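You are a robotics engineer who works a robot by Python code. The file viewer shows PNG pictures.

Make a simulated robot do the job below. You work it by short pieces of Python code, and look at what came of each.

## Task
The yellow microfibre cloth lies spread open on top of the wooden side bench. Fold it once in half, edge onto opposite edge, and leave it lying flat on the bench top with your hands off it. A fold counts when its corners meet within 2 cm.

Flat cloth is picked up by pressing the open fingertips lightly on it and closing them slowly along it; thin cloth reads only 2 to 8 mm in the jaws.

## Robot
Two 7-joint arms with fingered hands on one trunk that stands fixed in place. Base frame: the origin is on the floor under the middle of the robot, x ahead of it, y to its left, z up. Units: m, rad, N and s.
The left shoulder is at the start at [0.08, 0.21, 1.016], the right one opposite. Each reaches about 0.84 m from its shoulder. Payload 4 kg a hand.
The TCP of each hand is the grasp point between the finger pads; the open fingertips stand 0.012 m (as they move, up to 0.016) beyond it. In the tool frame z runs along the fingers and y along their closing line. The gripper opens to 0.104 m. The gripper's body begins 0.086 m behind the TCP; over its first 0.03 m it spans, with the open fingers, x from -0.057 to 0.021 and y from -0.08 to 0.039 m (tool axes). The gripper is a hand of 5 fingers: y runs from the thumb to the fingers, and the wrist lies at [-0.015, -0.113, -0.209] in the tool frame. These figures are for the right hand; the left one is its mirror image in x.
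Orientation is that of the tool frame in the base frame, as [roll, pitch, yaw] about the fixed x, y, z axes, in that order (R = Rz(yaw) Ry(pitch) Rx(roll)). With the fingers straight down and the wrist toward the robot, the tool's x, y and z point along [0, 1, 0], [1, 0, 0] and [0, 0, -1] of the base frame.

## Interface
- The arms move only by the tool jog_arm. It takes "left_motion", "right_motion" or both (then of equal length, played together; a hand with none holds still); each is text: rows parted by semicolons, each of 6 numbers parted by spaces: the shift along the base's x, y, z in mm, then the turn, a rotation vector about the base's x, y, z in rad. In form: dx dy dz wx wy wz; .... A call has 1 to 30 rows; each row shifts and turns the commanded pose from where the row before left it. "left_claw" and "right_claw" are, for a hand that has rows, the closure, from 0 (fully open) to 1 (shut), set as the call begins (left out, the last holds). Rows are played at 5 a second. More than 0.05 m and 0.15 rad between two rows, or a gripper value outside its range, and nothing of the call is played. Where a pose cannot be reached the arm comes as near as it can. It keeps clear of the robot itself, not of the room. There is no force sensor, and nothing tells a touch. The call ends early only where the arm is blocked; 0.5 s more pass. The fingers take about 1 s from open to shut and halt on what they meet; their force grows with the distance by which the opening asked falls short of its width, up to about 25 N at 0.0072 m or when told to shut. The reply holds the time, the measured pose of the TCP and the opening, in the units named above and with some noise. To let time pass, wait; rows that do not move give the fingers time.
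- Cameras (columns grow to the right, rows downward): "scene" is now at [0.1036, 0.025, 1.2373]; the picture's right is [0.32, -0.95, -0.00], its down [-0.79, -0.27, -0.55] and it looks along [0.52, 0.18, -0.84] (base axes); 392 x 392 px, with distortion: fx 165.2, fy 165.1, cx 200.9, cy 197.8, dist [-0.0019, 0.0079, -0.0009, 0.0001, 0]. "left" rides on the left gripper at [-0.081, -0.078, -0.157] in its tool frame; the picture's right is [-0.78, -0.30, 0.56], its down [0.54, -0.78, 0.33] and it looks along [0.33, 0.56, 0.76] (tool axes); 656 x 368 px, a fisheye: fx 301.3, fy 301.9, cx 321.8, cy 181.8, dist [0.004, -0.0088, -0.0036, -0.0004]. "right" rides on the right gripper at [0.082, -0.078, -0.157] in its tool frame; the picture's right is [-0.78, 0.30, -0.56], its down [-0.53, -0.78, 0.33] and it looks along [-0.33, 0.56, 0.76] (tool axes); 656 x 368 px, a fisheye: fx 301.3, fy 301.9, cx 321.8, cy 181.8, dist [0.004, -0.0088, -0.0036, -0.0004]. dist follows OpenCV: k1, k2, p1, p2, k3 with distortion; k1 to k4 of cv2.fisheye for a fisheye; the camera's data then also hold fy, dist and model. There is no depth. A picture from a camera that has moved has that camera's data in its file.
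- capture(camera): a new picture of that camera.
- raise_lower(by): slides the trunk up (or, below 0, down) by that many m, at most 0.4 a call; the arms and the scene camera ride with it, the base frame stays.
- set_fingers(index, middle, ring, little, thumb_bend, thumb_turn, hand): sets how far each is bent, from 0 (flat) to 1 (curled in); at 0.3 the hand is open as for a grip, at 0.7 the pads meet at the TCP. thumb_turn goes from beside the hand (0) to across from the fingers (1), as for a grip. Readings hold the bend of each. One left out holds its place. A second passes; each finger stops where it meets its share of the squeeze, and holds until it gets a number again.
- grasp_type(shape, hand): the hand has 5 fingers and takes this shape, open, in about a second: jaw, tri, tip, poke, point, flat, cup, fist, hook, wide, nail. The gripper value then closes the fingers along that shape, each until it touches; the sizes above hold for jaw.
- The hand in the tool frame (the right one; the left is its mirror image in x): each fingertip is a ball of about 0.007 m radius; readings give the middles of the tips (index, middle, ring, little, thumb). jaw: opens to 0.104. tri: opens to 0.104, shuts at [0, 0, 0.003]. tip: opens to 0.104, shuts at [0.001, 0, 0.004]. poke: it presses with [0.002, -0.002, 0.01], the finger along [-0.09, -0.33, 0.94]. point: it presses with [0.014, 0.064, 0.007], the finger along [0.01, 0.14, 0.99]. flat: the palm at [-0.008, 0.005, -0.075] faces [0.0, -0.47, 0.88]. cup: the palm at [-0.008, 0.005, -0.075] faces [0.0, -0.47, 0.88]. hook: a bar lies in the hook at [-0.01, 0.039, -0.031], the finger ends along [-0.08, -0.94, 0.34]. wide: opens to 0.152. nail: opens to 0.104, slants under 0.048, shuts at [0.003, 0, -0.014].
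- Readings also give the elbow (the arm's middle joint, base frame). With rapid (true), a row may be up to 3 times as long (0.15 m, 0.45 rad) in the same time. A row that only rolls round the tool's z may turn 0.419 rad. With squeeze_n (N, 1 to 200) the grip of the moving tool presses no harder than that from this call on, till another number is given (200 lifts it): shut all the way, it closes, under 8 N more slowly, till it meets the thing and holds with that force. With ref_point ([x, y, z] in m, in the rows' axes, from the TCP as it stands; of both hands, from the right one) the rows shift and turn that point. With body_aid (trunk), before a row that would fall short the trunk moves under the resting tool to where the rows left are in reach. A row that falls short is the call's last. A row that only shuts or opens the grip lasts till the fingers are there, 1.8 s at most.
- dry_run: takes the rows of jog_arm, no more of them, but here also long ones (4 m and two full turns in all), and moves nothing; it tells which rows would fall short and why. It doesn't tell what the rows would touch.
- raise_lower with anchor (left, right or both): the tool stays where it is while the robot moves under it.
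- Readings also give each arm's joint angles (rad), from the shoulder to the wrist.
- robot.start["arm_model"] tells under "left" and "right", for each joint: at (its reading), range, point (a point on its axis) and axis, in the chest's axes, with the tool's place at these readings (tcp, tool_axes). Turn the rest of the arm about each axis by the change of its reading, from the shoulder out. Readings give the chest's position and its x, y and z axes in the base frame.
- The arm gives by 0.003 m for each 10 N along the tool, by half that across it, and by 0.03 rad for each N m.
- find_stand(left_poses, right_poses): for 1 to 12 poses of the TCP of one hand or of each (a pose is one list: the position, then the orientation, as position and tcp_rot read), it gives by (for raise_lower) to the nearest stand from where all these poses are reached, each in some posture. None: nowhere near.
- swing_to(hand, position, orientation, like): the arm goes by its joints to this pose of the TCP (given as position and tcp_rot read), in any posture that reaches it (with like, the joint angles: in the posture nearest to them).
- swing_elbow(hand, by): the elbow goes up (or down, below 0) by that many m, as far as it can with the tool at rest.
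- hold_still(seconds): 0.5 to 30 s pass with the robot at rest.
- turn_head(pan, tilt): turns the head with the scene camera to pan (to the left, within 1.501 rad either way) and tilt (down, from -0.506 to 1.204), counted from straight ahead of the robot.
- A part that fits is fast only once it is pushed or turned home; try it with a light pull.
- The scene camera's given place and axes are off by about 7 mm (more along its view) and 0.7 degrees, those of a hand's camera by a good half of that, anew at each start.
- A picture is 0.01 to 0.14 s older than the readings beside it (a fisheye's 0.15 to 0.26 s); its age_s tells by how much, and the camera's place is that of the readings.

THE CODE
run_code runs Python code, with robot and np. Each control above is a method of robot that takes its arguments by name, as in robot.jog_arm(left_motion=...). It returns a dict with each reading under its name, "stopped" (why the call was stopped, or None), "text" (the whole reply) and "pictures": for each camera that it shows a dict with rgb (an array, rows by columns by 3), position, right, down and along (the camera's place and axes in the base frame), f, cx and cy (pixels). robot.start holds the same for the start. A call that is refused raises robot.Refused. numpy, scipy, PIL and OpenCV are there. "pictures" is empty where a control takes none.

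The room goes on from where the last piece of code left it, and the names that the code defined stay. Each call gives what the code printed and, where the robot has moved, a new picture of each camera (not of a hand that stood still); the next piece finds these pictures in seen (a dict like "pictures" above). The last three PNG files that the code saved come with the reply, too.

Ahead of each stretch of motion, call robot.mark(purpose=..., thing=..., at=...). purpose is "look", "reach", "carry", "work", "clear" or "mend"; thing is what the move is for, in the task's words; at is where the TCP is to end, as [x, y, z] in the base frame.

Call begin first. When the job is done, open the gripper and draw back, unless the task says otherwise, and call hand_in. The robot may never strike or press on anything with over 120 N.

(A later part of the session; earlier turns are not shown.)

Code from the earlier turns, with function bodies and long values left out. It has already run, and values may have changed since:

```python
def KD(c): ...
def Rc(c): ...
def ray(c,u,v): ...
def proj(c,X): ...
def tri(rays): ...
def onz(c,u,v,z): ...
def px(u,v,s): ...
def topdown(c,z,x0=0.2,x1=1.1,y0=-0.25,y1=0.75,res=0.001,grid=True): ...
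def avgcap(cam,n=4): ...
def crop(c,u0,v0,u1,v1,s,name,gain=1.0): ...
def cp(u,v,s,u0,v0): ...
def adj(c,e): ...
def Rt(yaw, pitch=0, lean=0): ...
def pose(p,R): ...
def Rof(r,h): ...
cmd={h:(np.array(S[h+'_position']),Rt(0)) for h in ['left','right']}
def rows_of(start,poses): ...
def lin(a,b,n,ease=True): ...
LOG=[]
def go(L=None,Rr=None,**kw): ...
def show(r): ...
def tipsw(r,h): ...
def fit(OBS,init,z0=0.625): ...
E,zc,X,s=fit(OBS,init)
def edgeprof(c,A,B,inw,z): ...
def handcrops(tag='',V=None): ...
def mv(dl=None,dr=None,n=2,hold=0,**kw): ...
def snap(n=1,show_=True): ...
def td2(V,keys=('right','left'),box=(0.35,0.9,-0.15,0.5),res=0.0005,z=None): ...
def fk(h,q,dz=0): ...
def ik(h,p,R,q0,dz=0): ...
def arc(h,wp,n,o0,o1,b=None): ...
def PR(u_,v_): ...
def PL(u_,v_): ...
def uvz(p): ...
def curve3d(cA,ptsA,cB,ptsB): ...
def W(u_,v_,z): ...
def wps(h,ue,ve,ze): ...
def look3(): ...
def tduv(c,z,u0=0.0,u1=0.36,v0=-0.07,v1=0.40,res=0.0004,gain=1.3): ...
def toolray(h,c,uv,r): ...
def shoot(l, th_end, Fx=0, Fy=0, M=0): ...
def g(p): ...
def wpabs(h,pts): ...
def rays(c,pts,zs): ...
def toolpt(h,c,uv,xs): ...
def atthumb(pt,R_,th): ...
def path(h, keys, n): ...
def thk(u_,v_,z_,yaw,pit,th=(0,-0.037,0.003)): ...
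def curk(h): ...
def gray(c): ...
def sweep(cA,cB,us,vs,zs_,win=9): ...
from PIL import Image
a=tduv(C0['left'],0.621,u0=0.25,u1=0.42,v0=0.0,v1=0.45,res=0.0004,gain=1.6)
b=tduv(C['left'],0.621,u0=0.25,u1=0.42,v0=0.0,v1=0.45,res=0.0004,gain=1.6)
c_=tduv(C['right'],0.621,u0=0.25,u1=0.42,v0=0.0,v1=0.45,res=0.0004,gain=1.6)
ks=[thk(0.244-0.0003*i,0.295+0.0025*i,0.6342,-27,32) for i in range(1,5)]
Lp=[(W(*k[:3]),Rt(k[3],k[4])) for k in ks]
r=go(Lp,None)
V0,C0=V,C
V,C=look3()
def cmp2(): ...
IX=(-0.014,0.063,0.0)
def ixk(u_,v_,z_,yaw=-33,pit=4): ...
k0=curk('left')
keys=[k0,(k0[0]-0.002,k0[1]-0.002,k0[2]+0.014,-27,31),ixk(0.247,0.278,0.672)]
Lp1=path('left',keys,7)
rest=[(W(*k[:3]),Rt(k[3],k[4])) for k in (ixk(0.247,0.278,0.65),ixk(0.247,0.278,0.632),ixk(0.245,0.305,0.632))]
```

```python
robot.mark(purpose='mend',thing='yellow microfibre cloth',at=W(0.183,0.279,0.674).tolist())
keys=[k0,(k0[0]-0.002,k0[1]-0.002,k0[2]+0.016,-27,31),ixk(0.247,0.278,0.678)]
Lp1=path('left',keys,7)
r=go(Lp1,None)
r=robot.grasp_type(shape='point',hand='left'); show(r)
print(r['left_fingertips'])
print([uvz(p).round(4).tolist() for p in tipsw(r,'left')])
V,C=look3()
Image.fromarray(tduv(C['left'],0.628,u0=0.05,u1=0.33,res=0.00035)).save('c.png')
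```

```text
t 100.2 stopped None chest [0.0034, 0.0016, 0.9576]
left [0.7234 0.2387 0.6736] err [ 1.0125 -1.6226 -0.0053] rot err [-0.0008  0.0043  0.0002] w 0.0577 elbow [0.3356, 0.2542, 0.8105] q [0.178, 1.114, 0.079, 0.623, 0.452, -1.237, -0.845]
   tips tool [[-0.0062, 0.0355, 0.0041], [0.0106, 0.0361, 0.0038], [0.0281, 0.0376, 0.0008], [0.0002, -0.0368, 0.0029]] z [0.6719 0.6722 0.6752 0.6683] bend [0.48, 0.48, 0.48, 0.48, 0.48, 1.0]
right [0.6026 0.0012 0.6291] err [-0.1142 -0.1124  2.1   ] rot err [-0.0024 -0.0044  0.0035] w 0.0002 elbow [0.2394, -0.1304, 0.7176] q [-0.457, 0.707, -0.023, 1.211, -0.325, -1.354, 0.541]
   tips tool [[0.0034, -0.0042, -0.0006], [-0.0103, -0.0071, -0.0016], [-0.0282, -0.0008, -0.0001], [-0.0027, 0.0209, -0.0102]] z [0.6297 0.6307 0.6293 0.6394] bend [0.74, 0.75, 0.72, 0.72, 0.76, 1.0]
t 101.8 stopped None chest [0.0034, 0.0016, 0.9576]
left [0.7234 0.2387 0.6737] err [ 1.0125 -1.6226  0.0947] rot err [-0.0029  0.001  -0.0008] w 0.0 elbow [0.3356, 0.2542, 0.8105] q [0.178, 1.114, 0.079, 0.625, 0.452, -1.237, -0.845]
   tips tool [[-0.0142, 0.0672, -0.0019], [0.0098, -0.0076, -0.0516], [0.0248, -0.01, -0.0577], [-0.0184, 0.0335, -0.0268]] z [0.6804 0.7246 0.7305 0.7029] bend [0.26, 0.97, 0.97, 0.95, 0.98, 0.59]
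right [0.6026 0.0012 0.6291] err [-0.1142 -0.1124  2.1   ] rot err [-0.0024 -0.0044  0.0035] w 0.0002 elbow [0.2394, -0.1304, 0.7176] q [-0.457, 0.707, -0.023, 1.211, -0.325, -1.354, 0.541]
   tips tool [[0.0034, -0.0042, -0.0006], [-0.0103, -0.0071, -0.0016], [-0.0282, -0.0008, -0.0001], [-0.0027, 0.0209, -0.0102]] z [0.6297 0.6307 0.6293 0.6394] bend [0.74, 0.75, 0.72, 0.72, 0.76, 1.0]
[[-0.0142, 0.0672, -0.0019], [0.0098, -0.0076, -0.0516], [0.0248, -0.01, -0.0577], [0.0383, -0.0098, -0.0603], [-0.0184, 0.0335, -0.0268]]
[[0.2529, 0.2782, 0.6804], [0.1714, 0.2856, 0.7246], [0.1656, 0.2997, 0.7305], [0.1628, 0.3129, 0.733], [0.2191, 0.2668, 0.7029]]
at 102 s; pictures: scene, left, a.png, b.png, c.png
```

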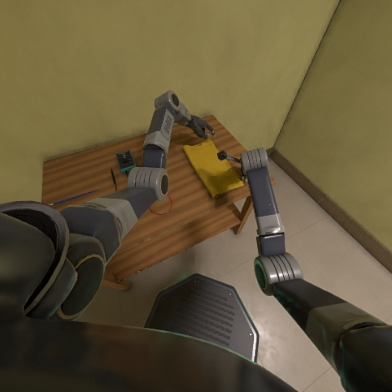

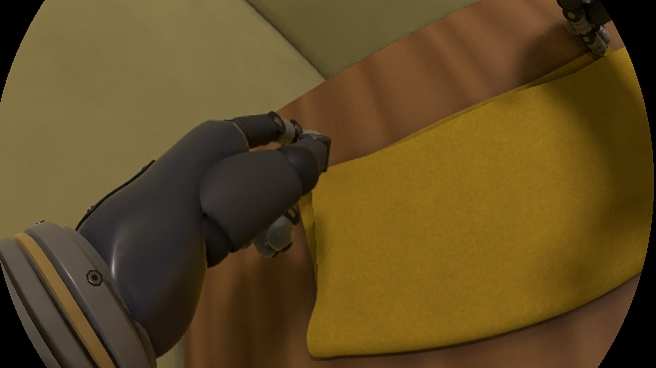

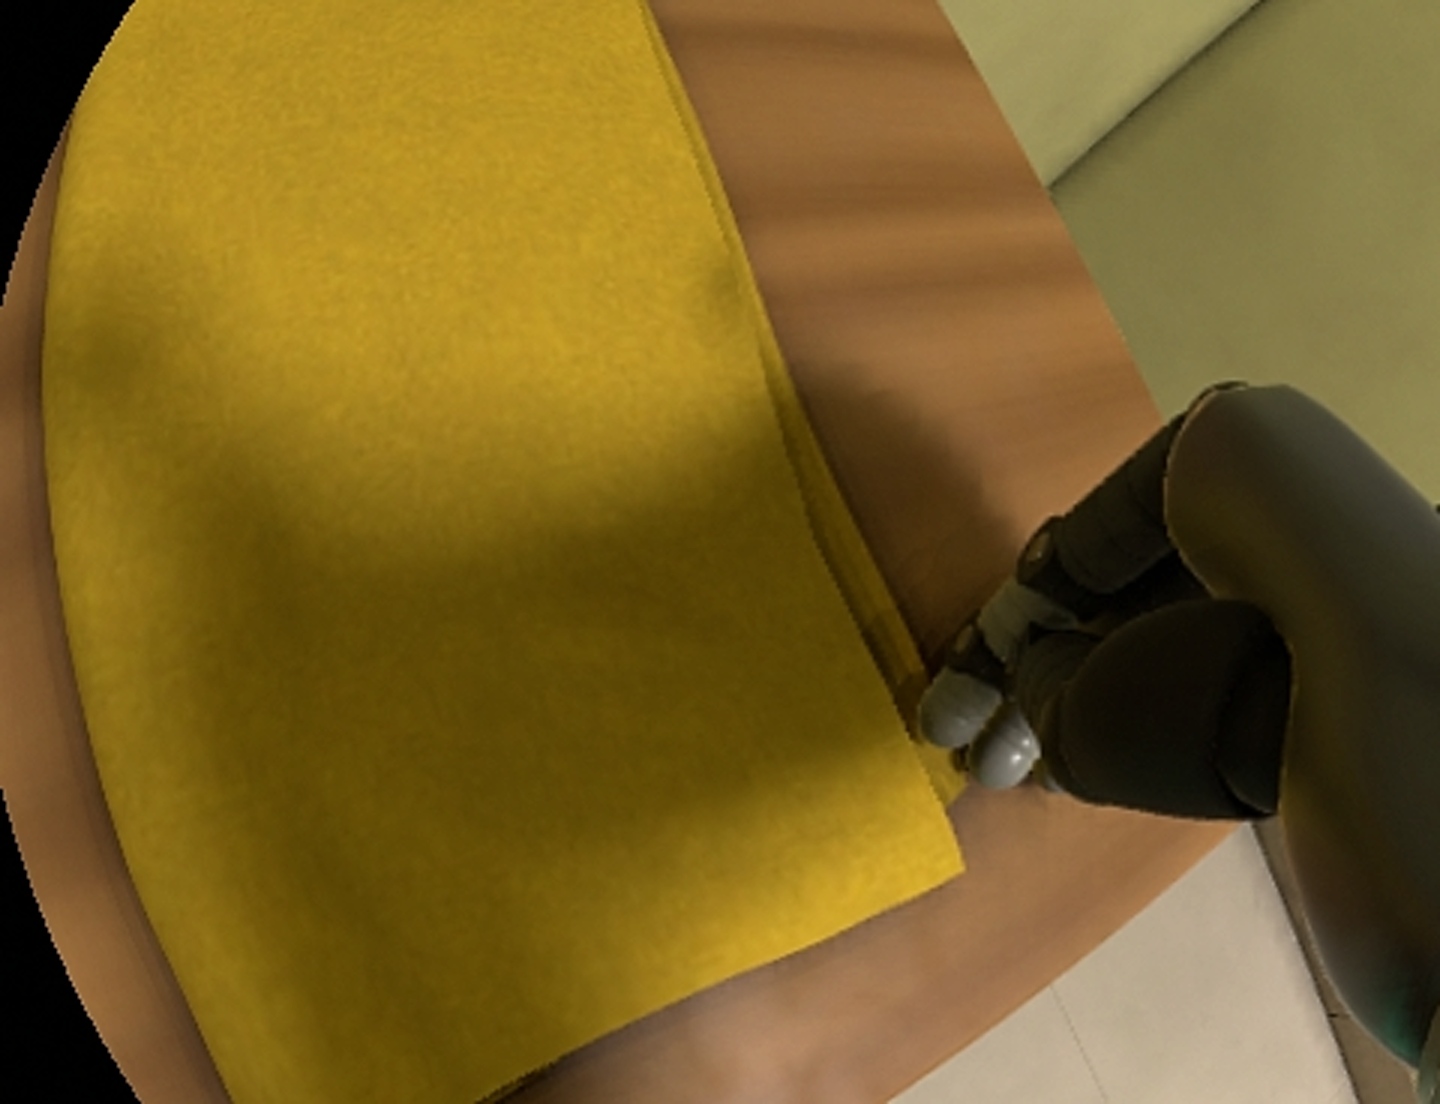

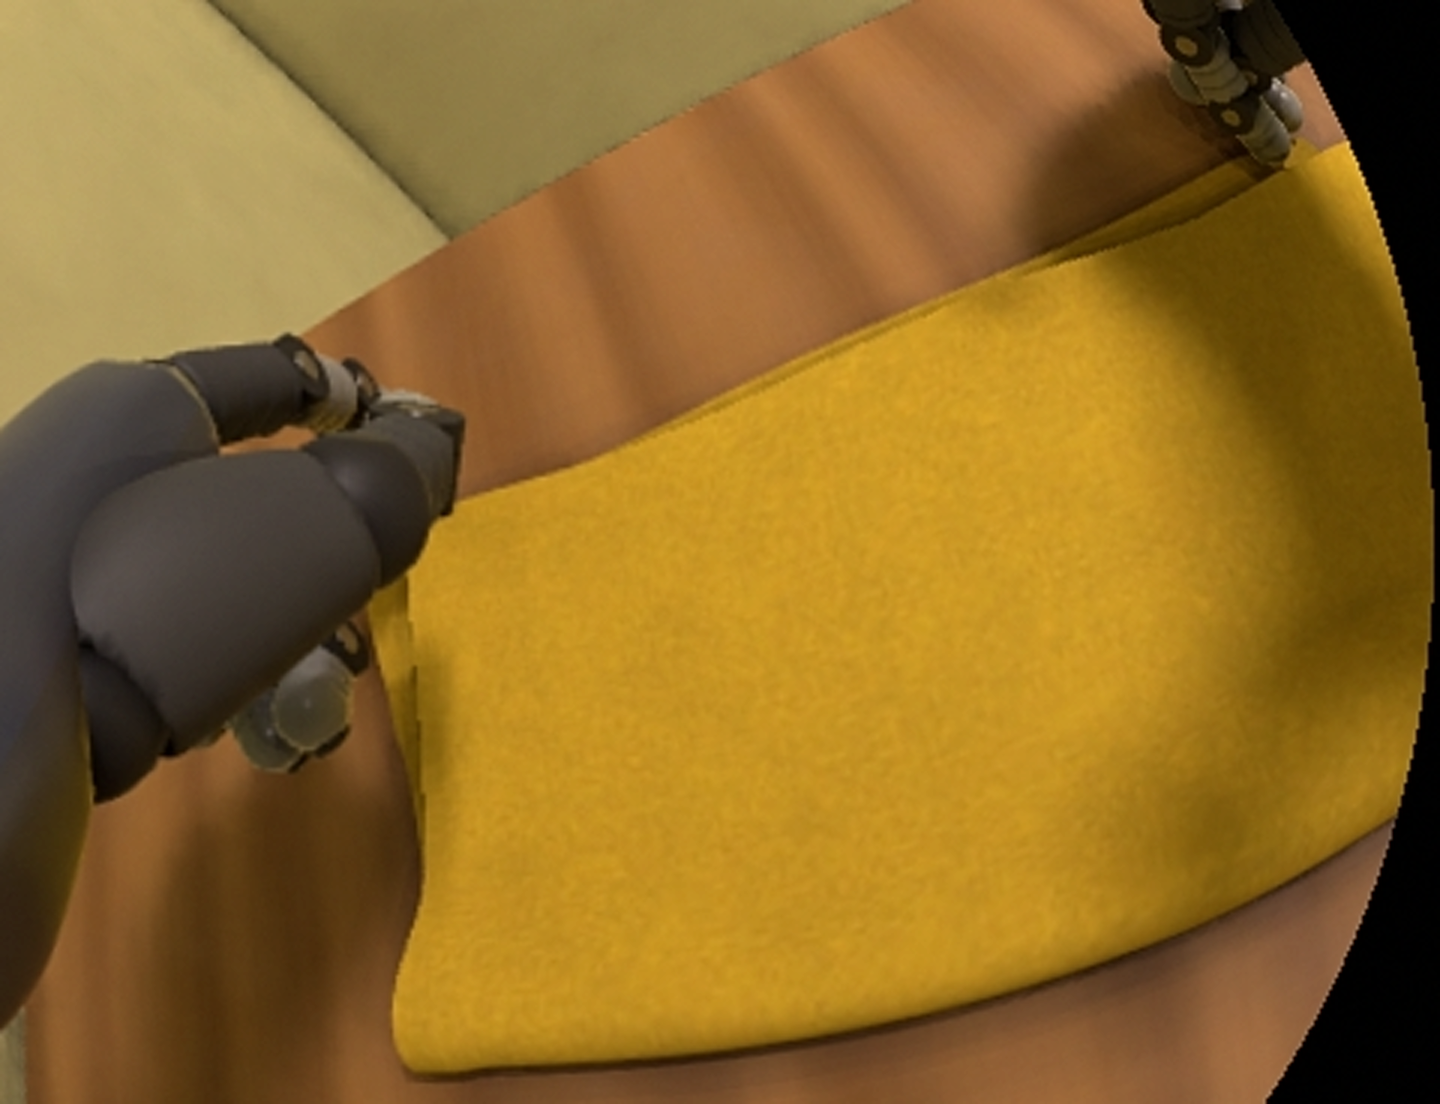

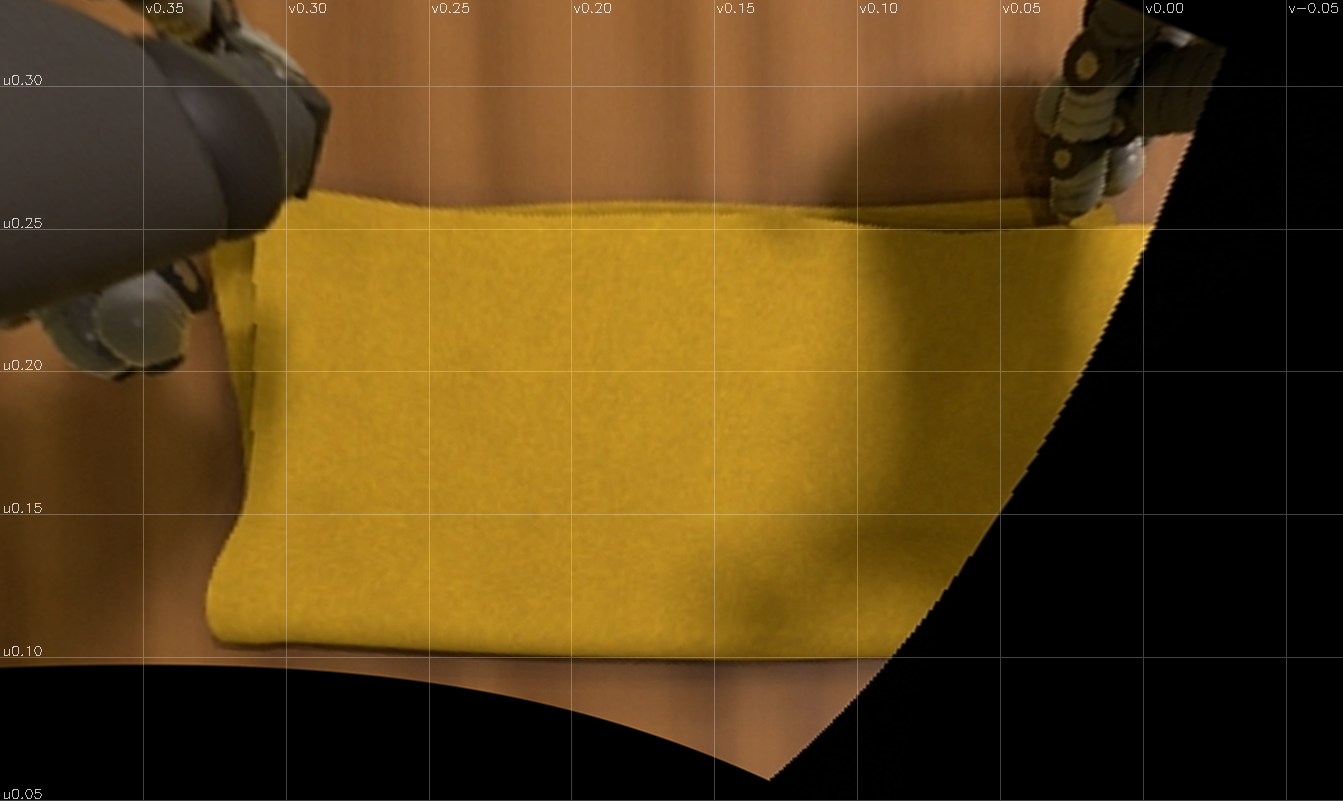

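```python
IX=(-0.0142,0.0672,-0.0019)
def kp(k): return (W(*k[:3]),Rt(k[3],k[4]))
robot.mark(purpose='mend',thing='yellow microfibre cloth',at=kp(ixk(0.242,0.297,0.6325))[0].tolist())
ks=[ixk(0.248,0.280,0.667),ixk(0.244,0.282,0.651),ixk(0.243,0.283,0.640),ixk(0.243,0.283,0.635),ixk(0.243,0.283,0.6325)]+[ixk(0.243-0.0002*i,0.283+0.0028*i,0.6325) for i in range(1,6)]
r=go([kp(k) for k in ks],None)
print([uvz(p).round(4).tolist() for p in tipsw(r,'right')])
print([uvz(p).round(4).tolist() for p in tipsw(r,'left')])
V0,C0=V,C
V,C=look3()
cmp2()
```

```text
t 104.1 stopped None chest [0.0033, 0.0016, 0.9576]
left [0.7311 0.2585 0.6282] err [ 2.1068 -1.1707  2.283 ] rot err [-0.0043  0.0007 -0.0018] w 0.0957 elbow [0.3388, 0.2643, 0.8175] q [0.213, 1.141, 0.099, 0.415, 0.487, -1.1, -0.977]
   tips tool [[-0.0145, 0.0623, -0.0003], [0.0097, -0.0063, -0.0565], [0.024, -0.0095, -0.0628], [-0.0186, 0.0309, -0.0278]] z [0.633  0.6841 0.6901 0.6582] bend [0.29, 1.0, 1.0, 1.0, 0.99, 0.87]
right [0.6026 0.0012 0.6291] err [-0.1142 -0.1124  2.1   ] rot err [-0.0024 -0.0044  0.0035] w 0.0002 elbow [0.2394, -0.1304, 0.7176] q [-0.457, 0.707, -0.023, 1.211, -0.325, -1.354, 0.541]
   tips tool [[0.0034, -0.0042, -0.0006], [-0.0103, -0.0071, -0.0016], [-0.0282, -0.0008, -0.0001], [-0.0027, 0.0209, -0.0102]] z [0.6297 0.6307 0.6293 0.6394] bend [0.74, 0.75, 0.72, 0.72, 0.76, 1.0]
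[[0.2616, 0.0247, 0.6297], [0.2682, 0.0124, 0.6307], [0.2846, 0.0028, 0.6293], [0.2942, -0.0065, 0.6411], [0.2847, 0.0363, 0.6394]]
[[0.2397, 0.2963, 0.633], [0.1638, 0.3052, 0.6841], [0.1573, 0.3185, 0.6901], [0.1548, 0.3315, 0.6935], [0.2079, 0.2855, 0.6582]]
at 104 s; pictures: scene, left, a.png, b.png, c.png
```

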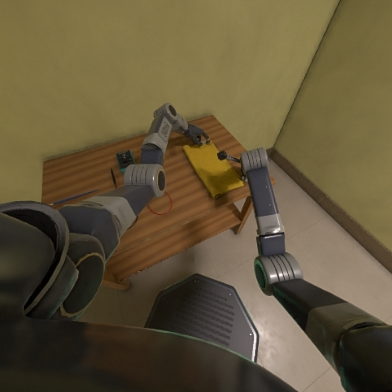

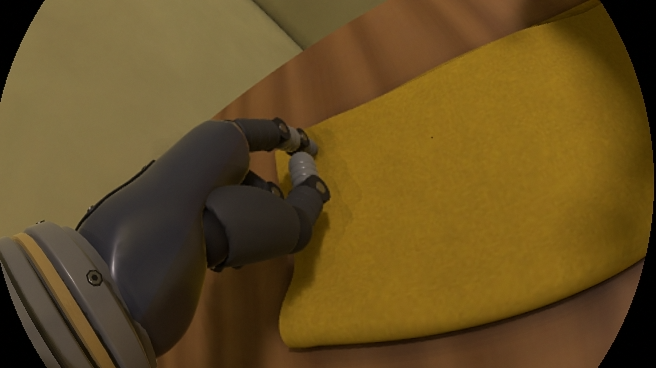

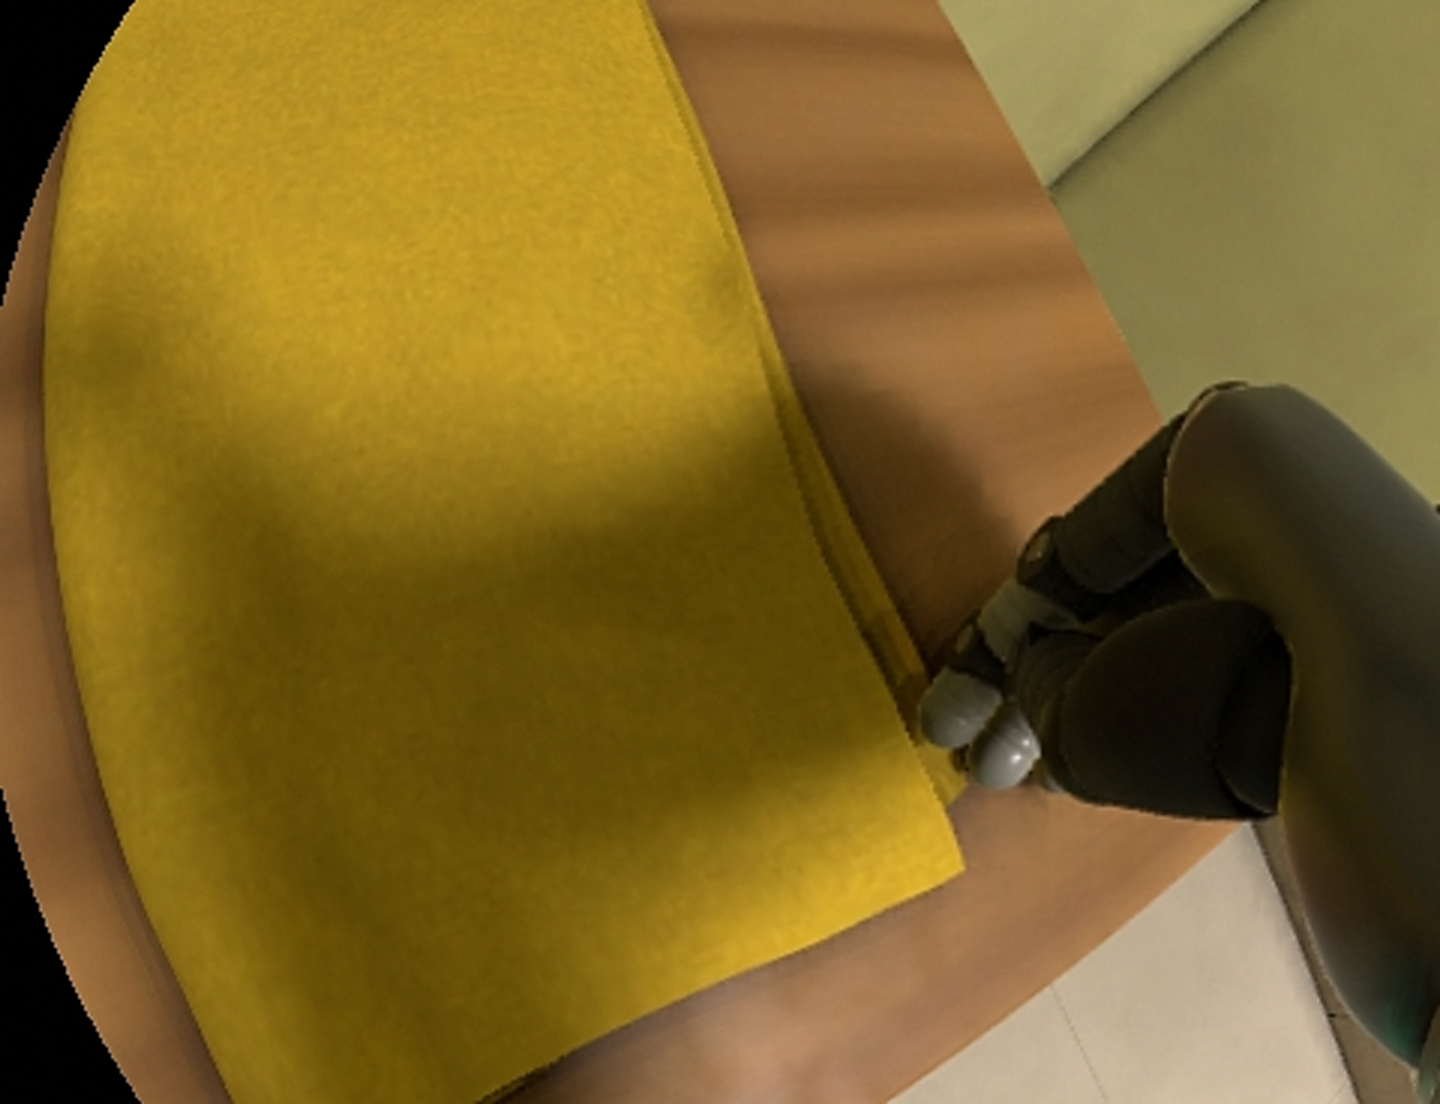

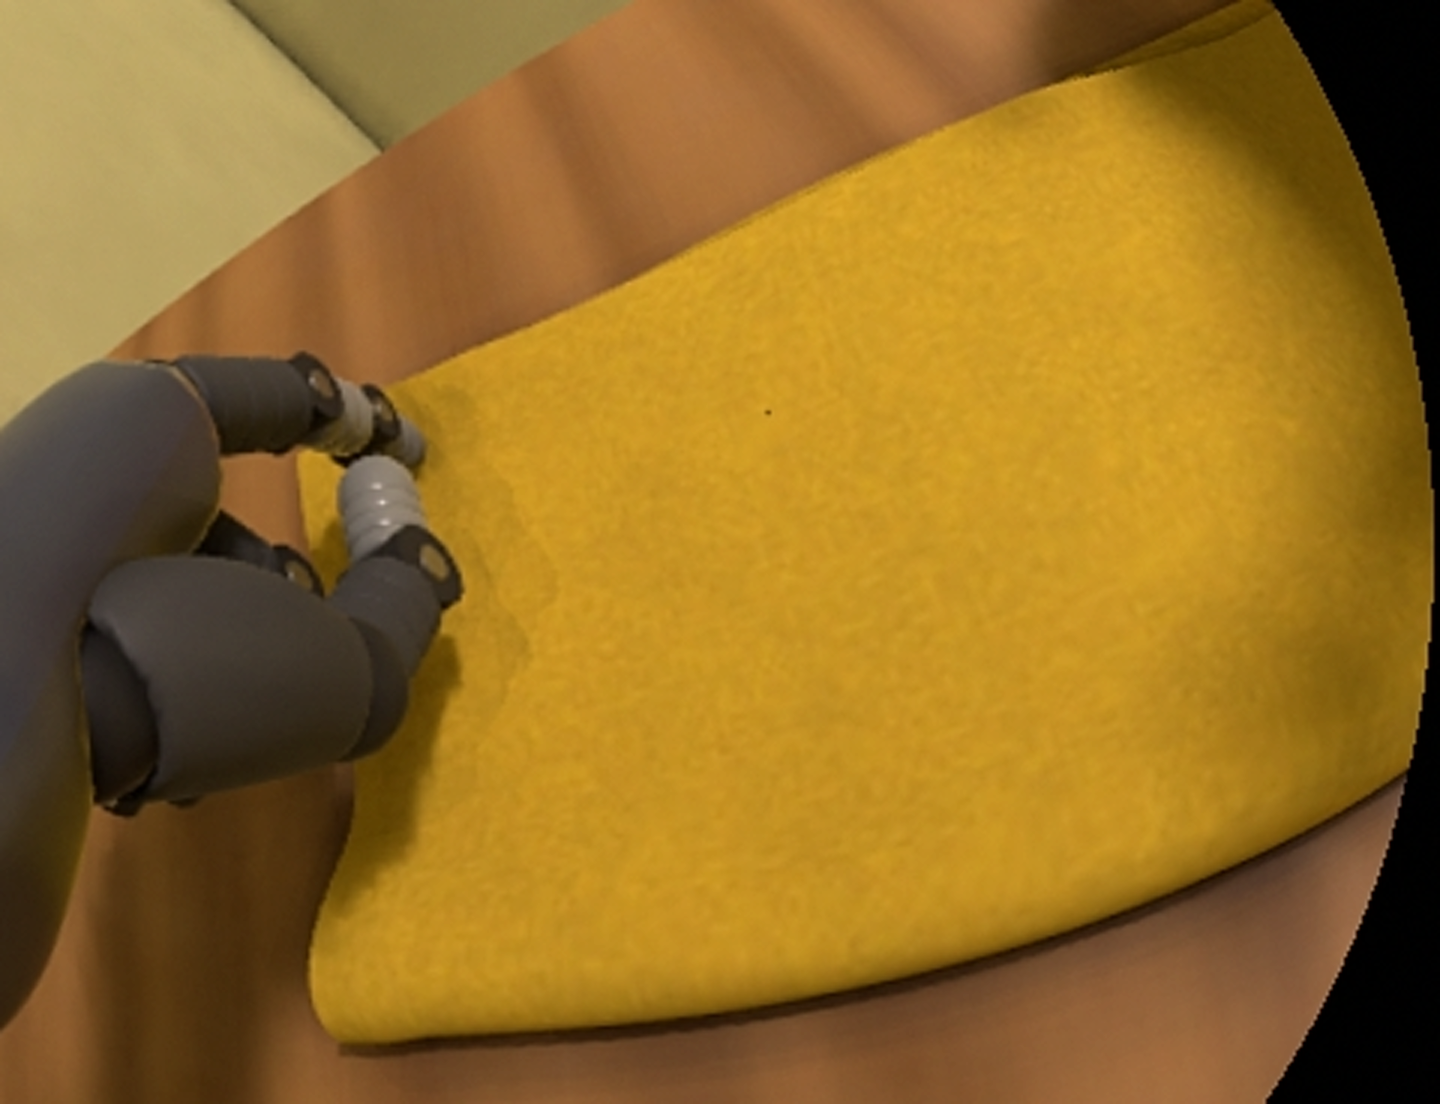

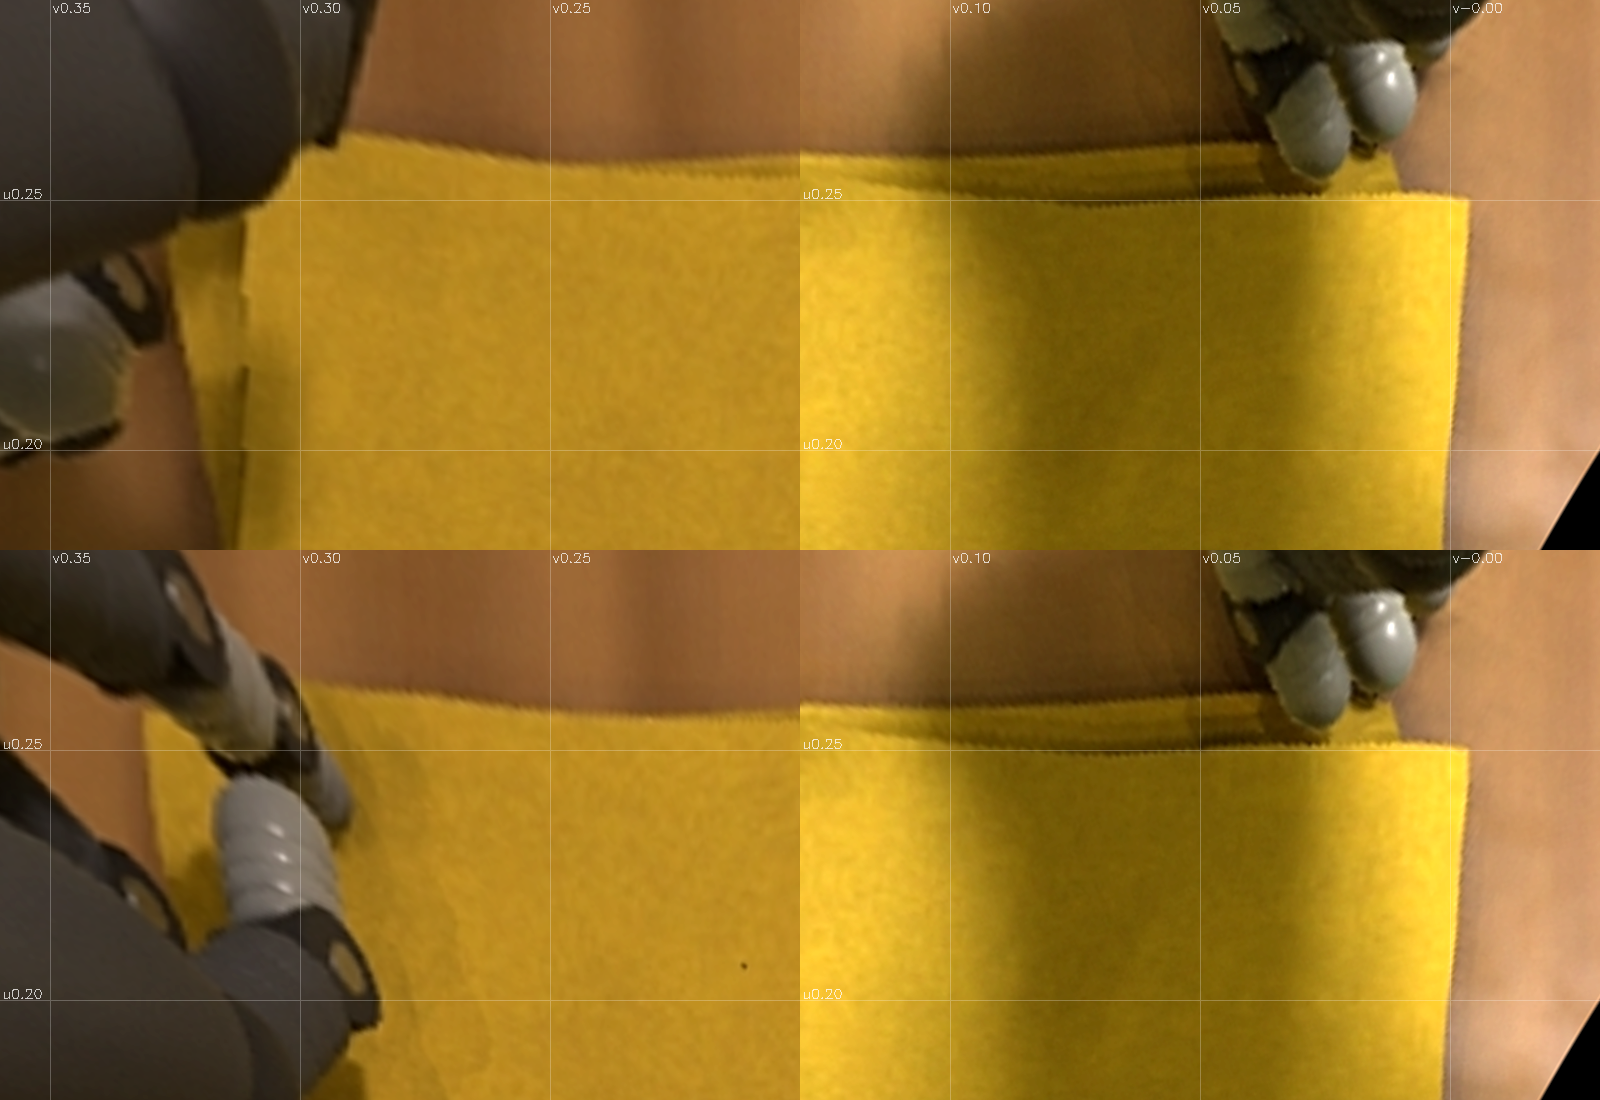

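```python
robot.mark(purpose='mend',thing='yellow microfibre cloth',at=kp(ixk(0.242,0.305,0.630))[0].tolist())
ks=[ixk(0.242,0.297,0.630)]+[ixk(0.242,0.297+0.002*i,0.630) for i in range(1,5)]
r=go([kp(k) for k in ks],None)
print([uvz(p).round(4).tolist() for p in tipsw(r,'right')])
print([uvz(p).round(4).tolist() for p in tipsw(r,'left')])
V0,C0=V,C
V,C=look3()
cmp2()
```

```text
t 105.4 stopped None chest [0.0028, -0.0001, 0.9587]
left [0.7343 0.2642 0.6281] err [-0.3501 -1.1275  4.683 ] rot err [-0.0076 -0.0007 -0.0048] w 0.0 elbow [0.3441, 0.2693, 0.8317] q [0.227, 1.192, 0.11, 0.311, 0.501, -1.056, -1.021]
   tips tool [[-0.0136, 0.0629, 0.0005], [0.0097, -0.0063, -0.0565], [0.024, -0.0095, -0.0628], [-0.0186, 0.0309, -0.0278]] z [0.6324 0.6839 0.6899 0.6582] bend [0.28, 1.0, 1.0, 1.0, 0.99, 0.87]
right [0.6026 0.0012 0.6291] err [-0.1142 -0.1124  2.1   ] rot err [-0.0014 -0.0045  0.0035] w 0.0002 elbow [0.2394, -0.1304, 0.7176] q [-0.457, 0.707, -0.023, 1.21, -0.323, -1.354, 0.541]
   tips tool [[0.0034, -0.0042, -0.0006], [-0.0103, -0.0071, -0.0016], [-0.0282, -0.0008, -0.0001], [-0.0027, 0.0209, -0.0102]] z [0.6297 0.6307 0.6292 0.6394] bend [0.74, 0.75, 0.72, 0.72, 0.76, 1.0]
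[[0.2616, 0.0247, 0.6297], [0.2682, 0.0124, 0.6307], [0.2846, 0.0028, 0.6292], [0.2942, -0.0065, 0.641], [0.2847, 0.0362, 0.6394]]
[[0.2384, 0.3034, 0.6324], [0.1618, 0.3116, 0.6839], [0.1553, 0.3249, 0.6899], [0.1529, 0.3379, 0.6933], [0.206, 0.2917, 0.6582]]
at 105 s; pictures: scene, left, a.png, b.png, c.png
```

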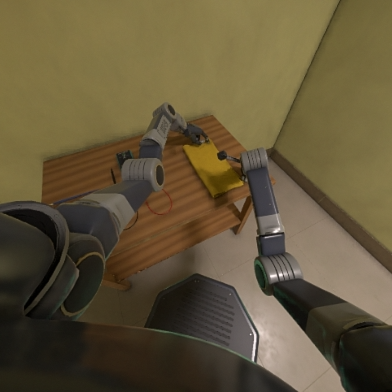

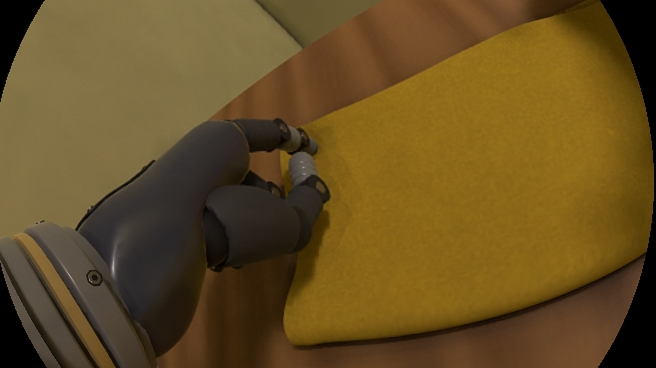

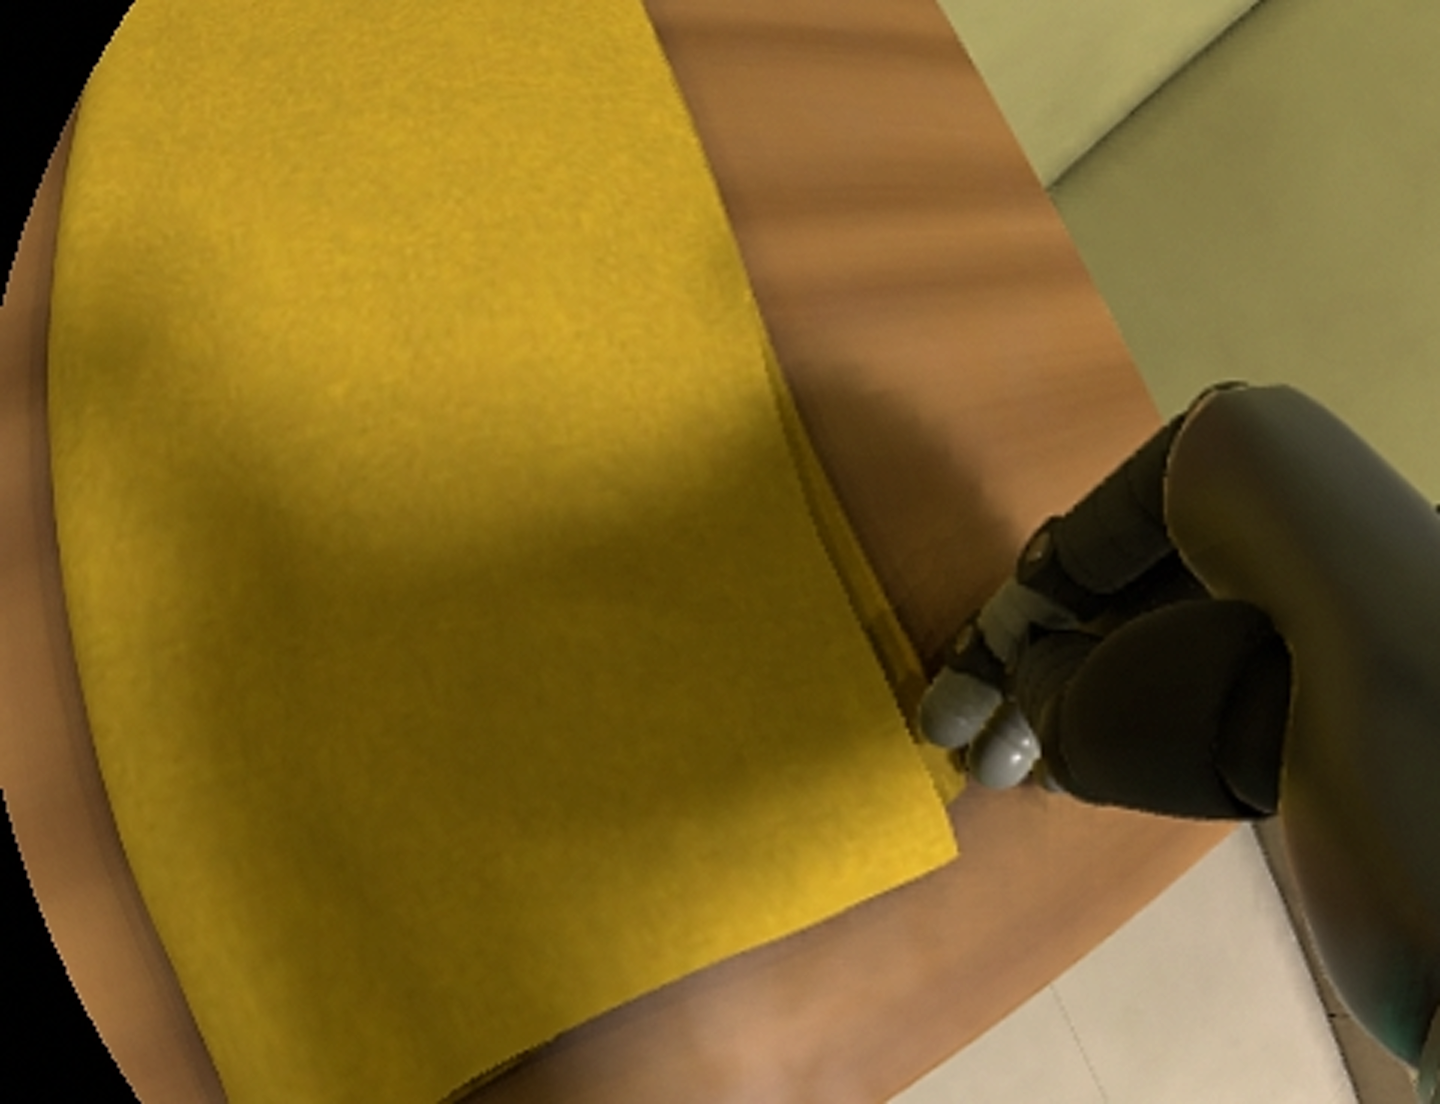

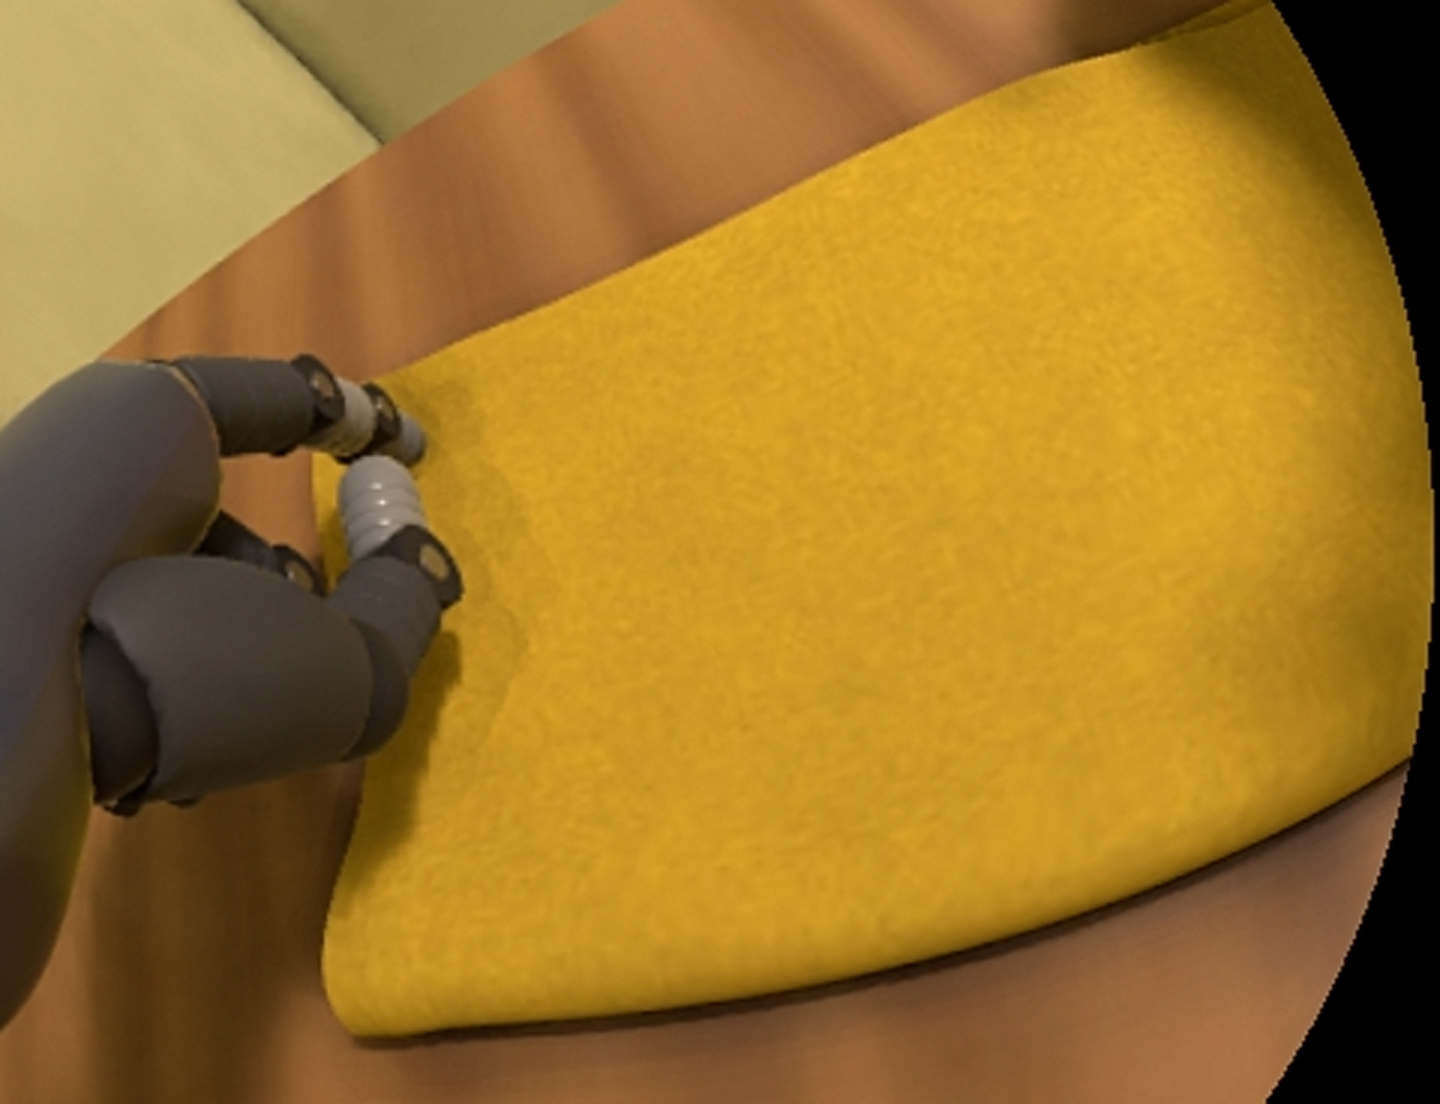

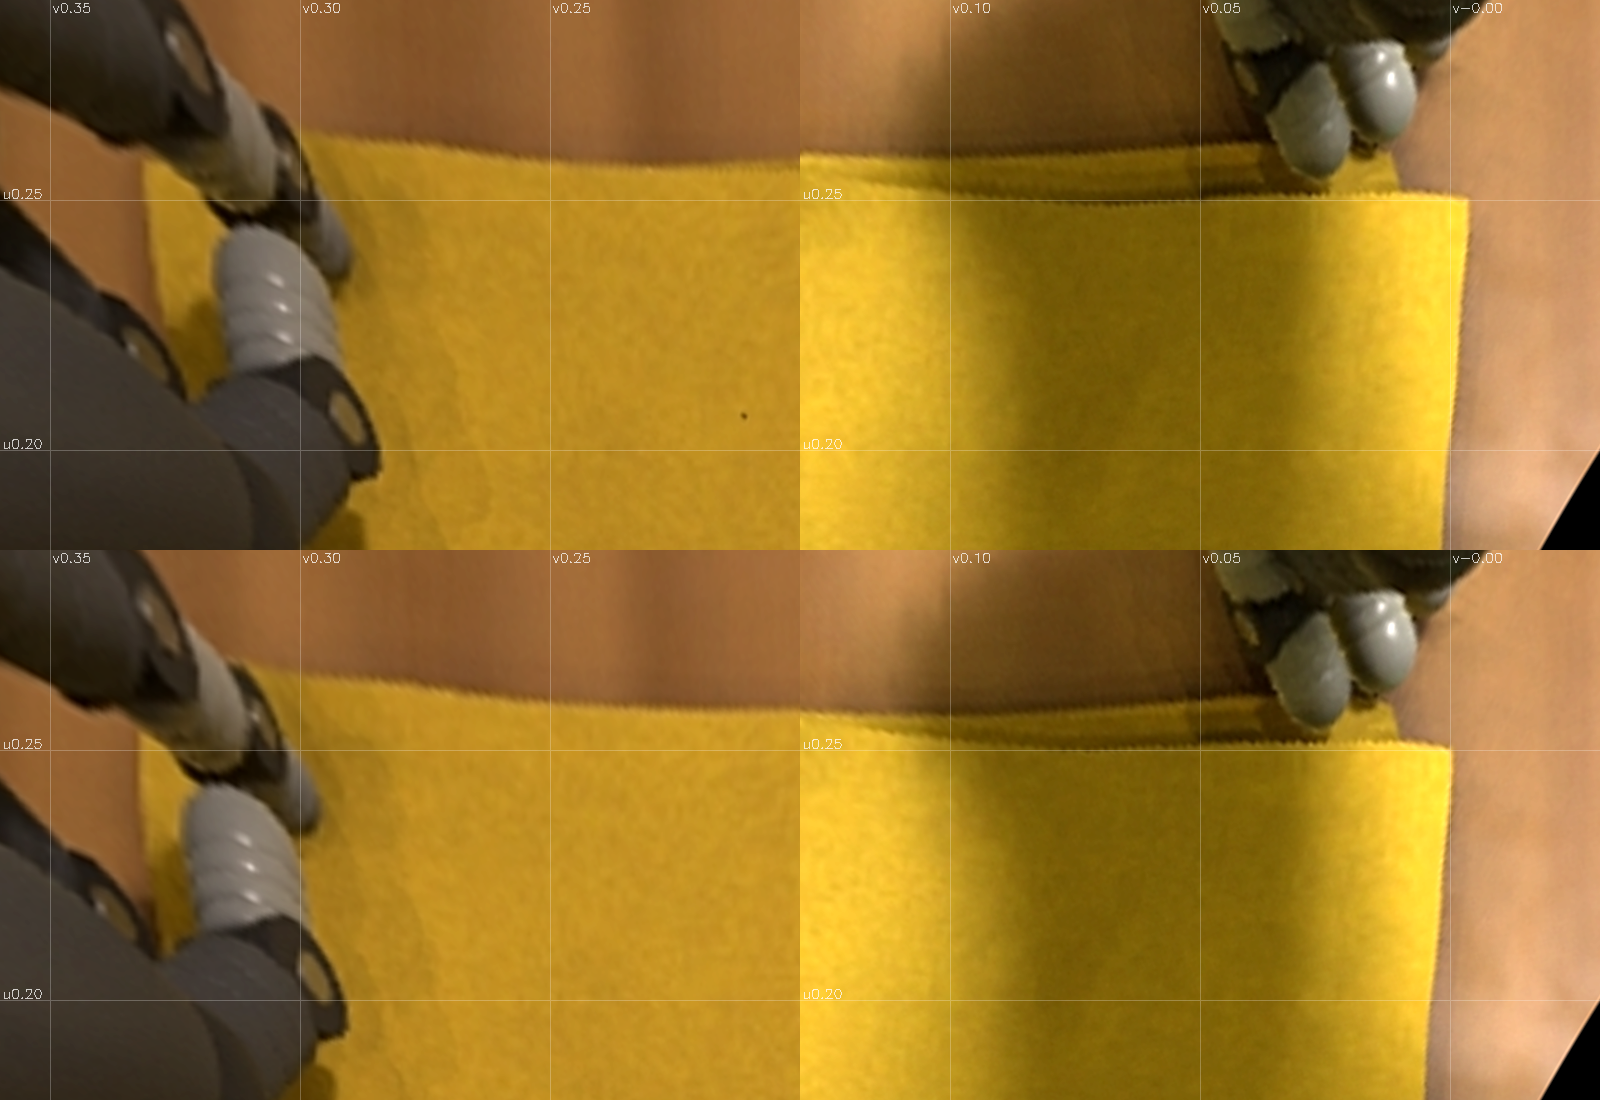

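```python
IX2=(-0.0142,0.0672,-0.0019)
ks=[ixk(0.242-0.0002*i,0.305+0.002*i,0.630+0.00008*i,-33,4+0.8*i) for i in range(1,6)]
Lp=[kp(k) for k in ks]
d=robot.dry_run(left_motion=rows_of(cmd['left'],Lp))['text']; print(d)
if d.startswith('every row'):
    robot.mark(purpose='mend',thing='yellow microfibre cloth',at=Lp[-1][0].tolist())
    r=go(Lp,None)
    print([uvz(p).round(4).tolist() for p in tipsw(r,'right')])
    print([uvz(p).round(4).tolist() for p in tipsw(r,'left')])
    V0,C0=V,C
    V,C=look3()
    cmp2()
```

```text
every row is in reach
left fingertips at the last pose, as now bent (base frame): [[0.787, 0.227, 0.63], [0.735, 0.289, 0.677], [0.741, 0.302, 0.683], [0.747, 0.313, 0.685], [0.755, 0.243, 0.652]]
t 106.8 stopped None chest [0.0029, 0.0001, 0.9587]
left [0.744  0.2728 0.6229] err [2.4642 0.0332 3.7339] rot err [-0.0044  0.0005 -0.0048] w 0.0961 elbow [0.3463, 0.2764, 0.8314] q [0.25, 1.192, 0.152, 0.269, 0.555, -1.009, -1.115]
   tips tool [[-0.0143, 0.062, 0.0002], [0.0097, -0.0063, -0.0565], [0.024, -0.0095, -0.0628], [-0.0186, 0.0309, -0.0278]] z [0.6315 0.6779 0.6836 0.6549] bend [0.29, 1.0, 1.0, 1.0, 0.99, 0.87]
right [0.6025 0.0012 0.6292] err [-0.2142 -0.1124  2.2   ] rot err [-0.0024 -0.0044  0.0035] w 0.0002 elbow [0.2394, -0.1304, 0.7176] q [-0.457, 0.707, -0.023, 1.21, -0.325, -1.354, 0.541]
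   tips tool [[0.0034, -0.0042, -0.0006], [-0.0103, -0.0071, -0.0016], [-0.0282, -0.0008, -0.0001], [-0.0027, 0.0209, -0.0102]] z [0.6298 0.6308 0.6294 0.6395] bend [0.74, 0.75, 0.72, 0.72, 0.76, 1.0]
[[0.2615, 0.0247, 0.6298], [0.2681, 0.0123, 0.6308], [0.2845, 0.0027, 0.6294], [0.2941, -0.0066, 0.6412], [0.2846, 0.0362, 0.6395]]
[[0.238, 0.3154, 0.6315], [0.159, 0.3237, 0.6779], [0.1521, 0.3369, 0.6836], [0.1494, 0.3498, 0.6871], [0.2048, 0.3042, 0.6549]]
at 107 s; pictures: scene, left, a.png, b.png, c.png
```

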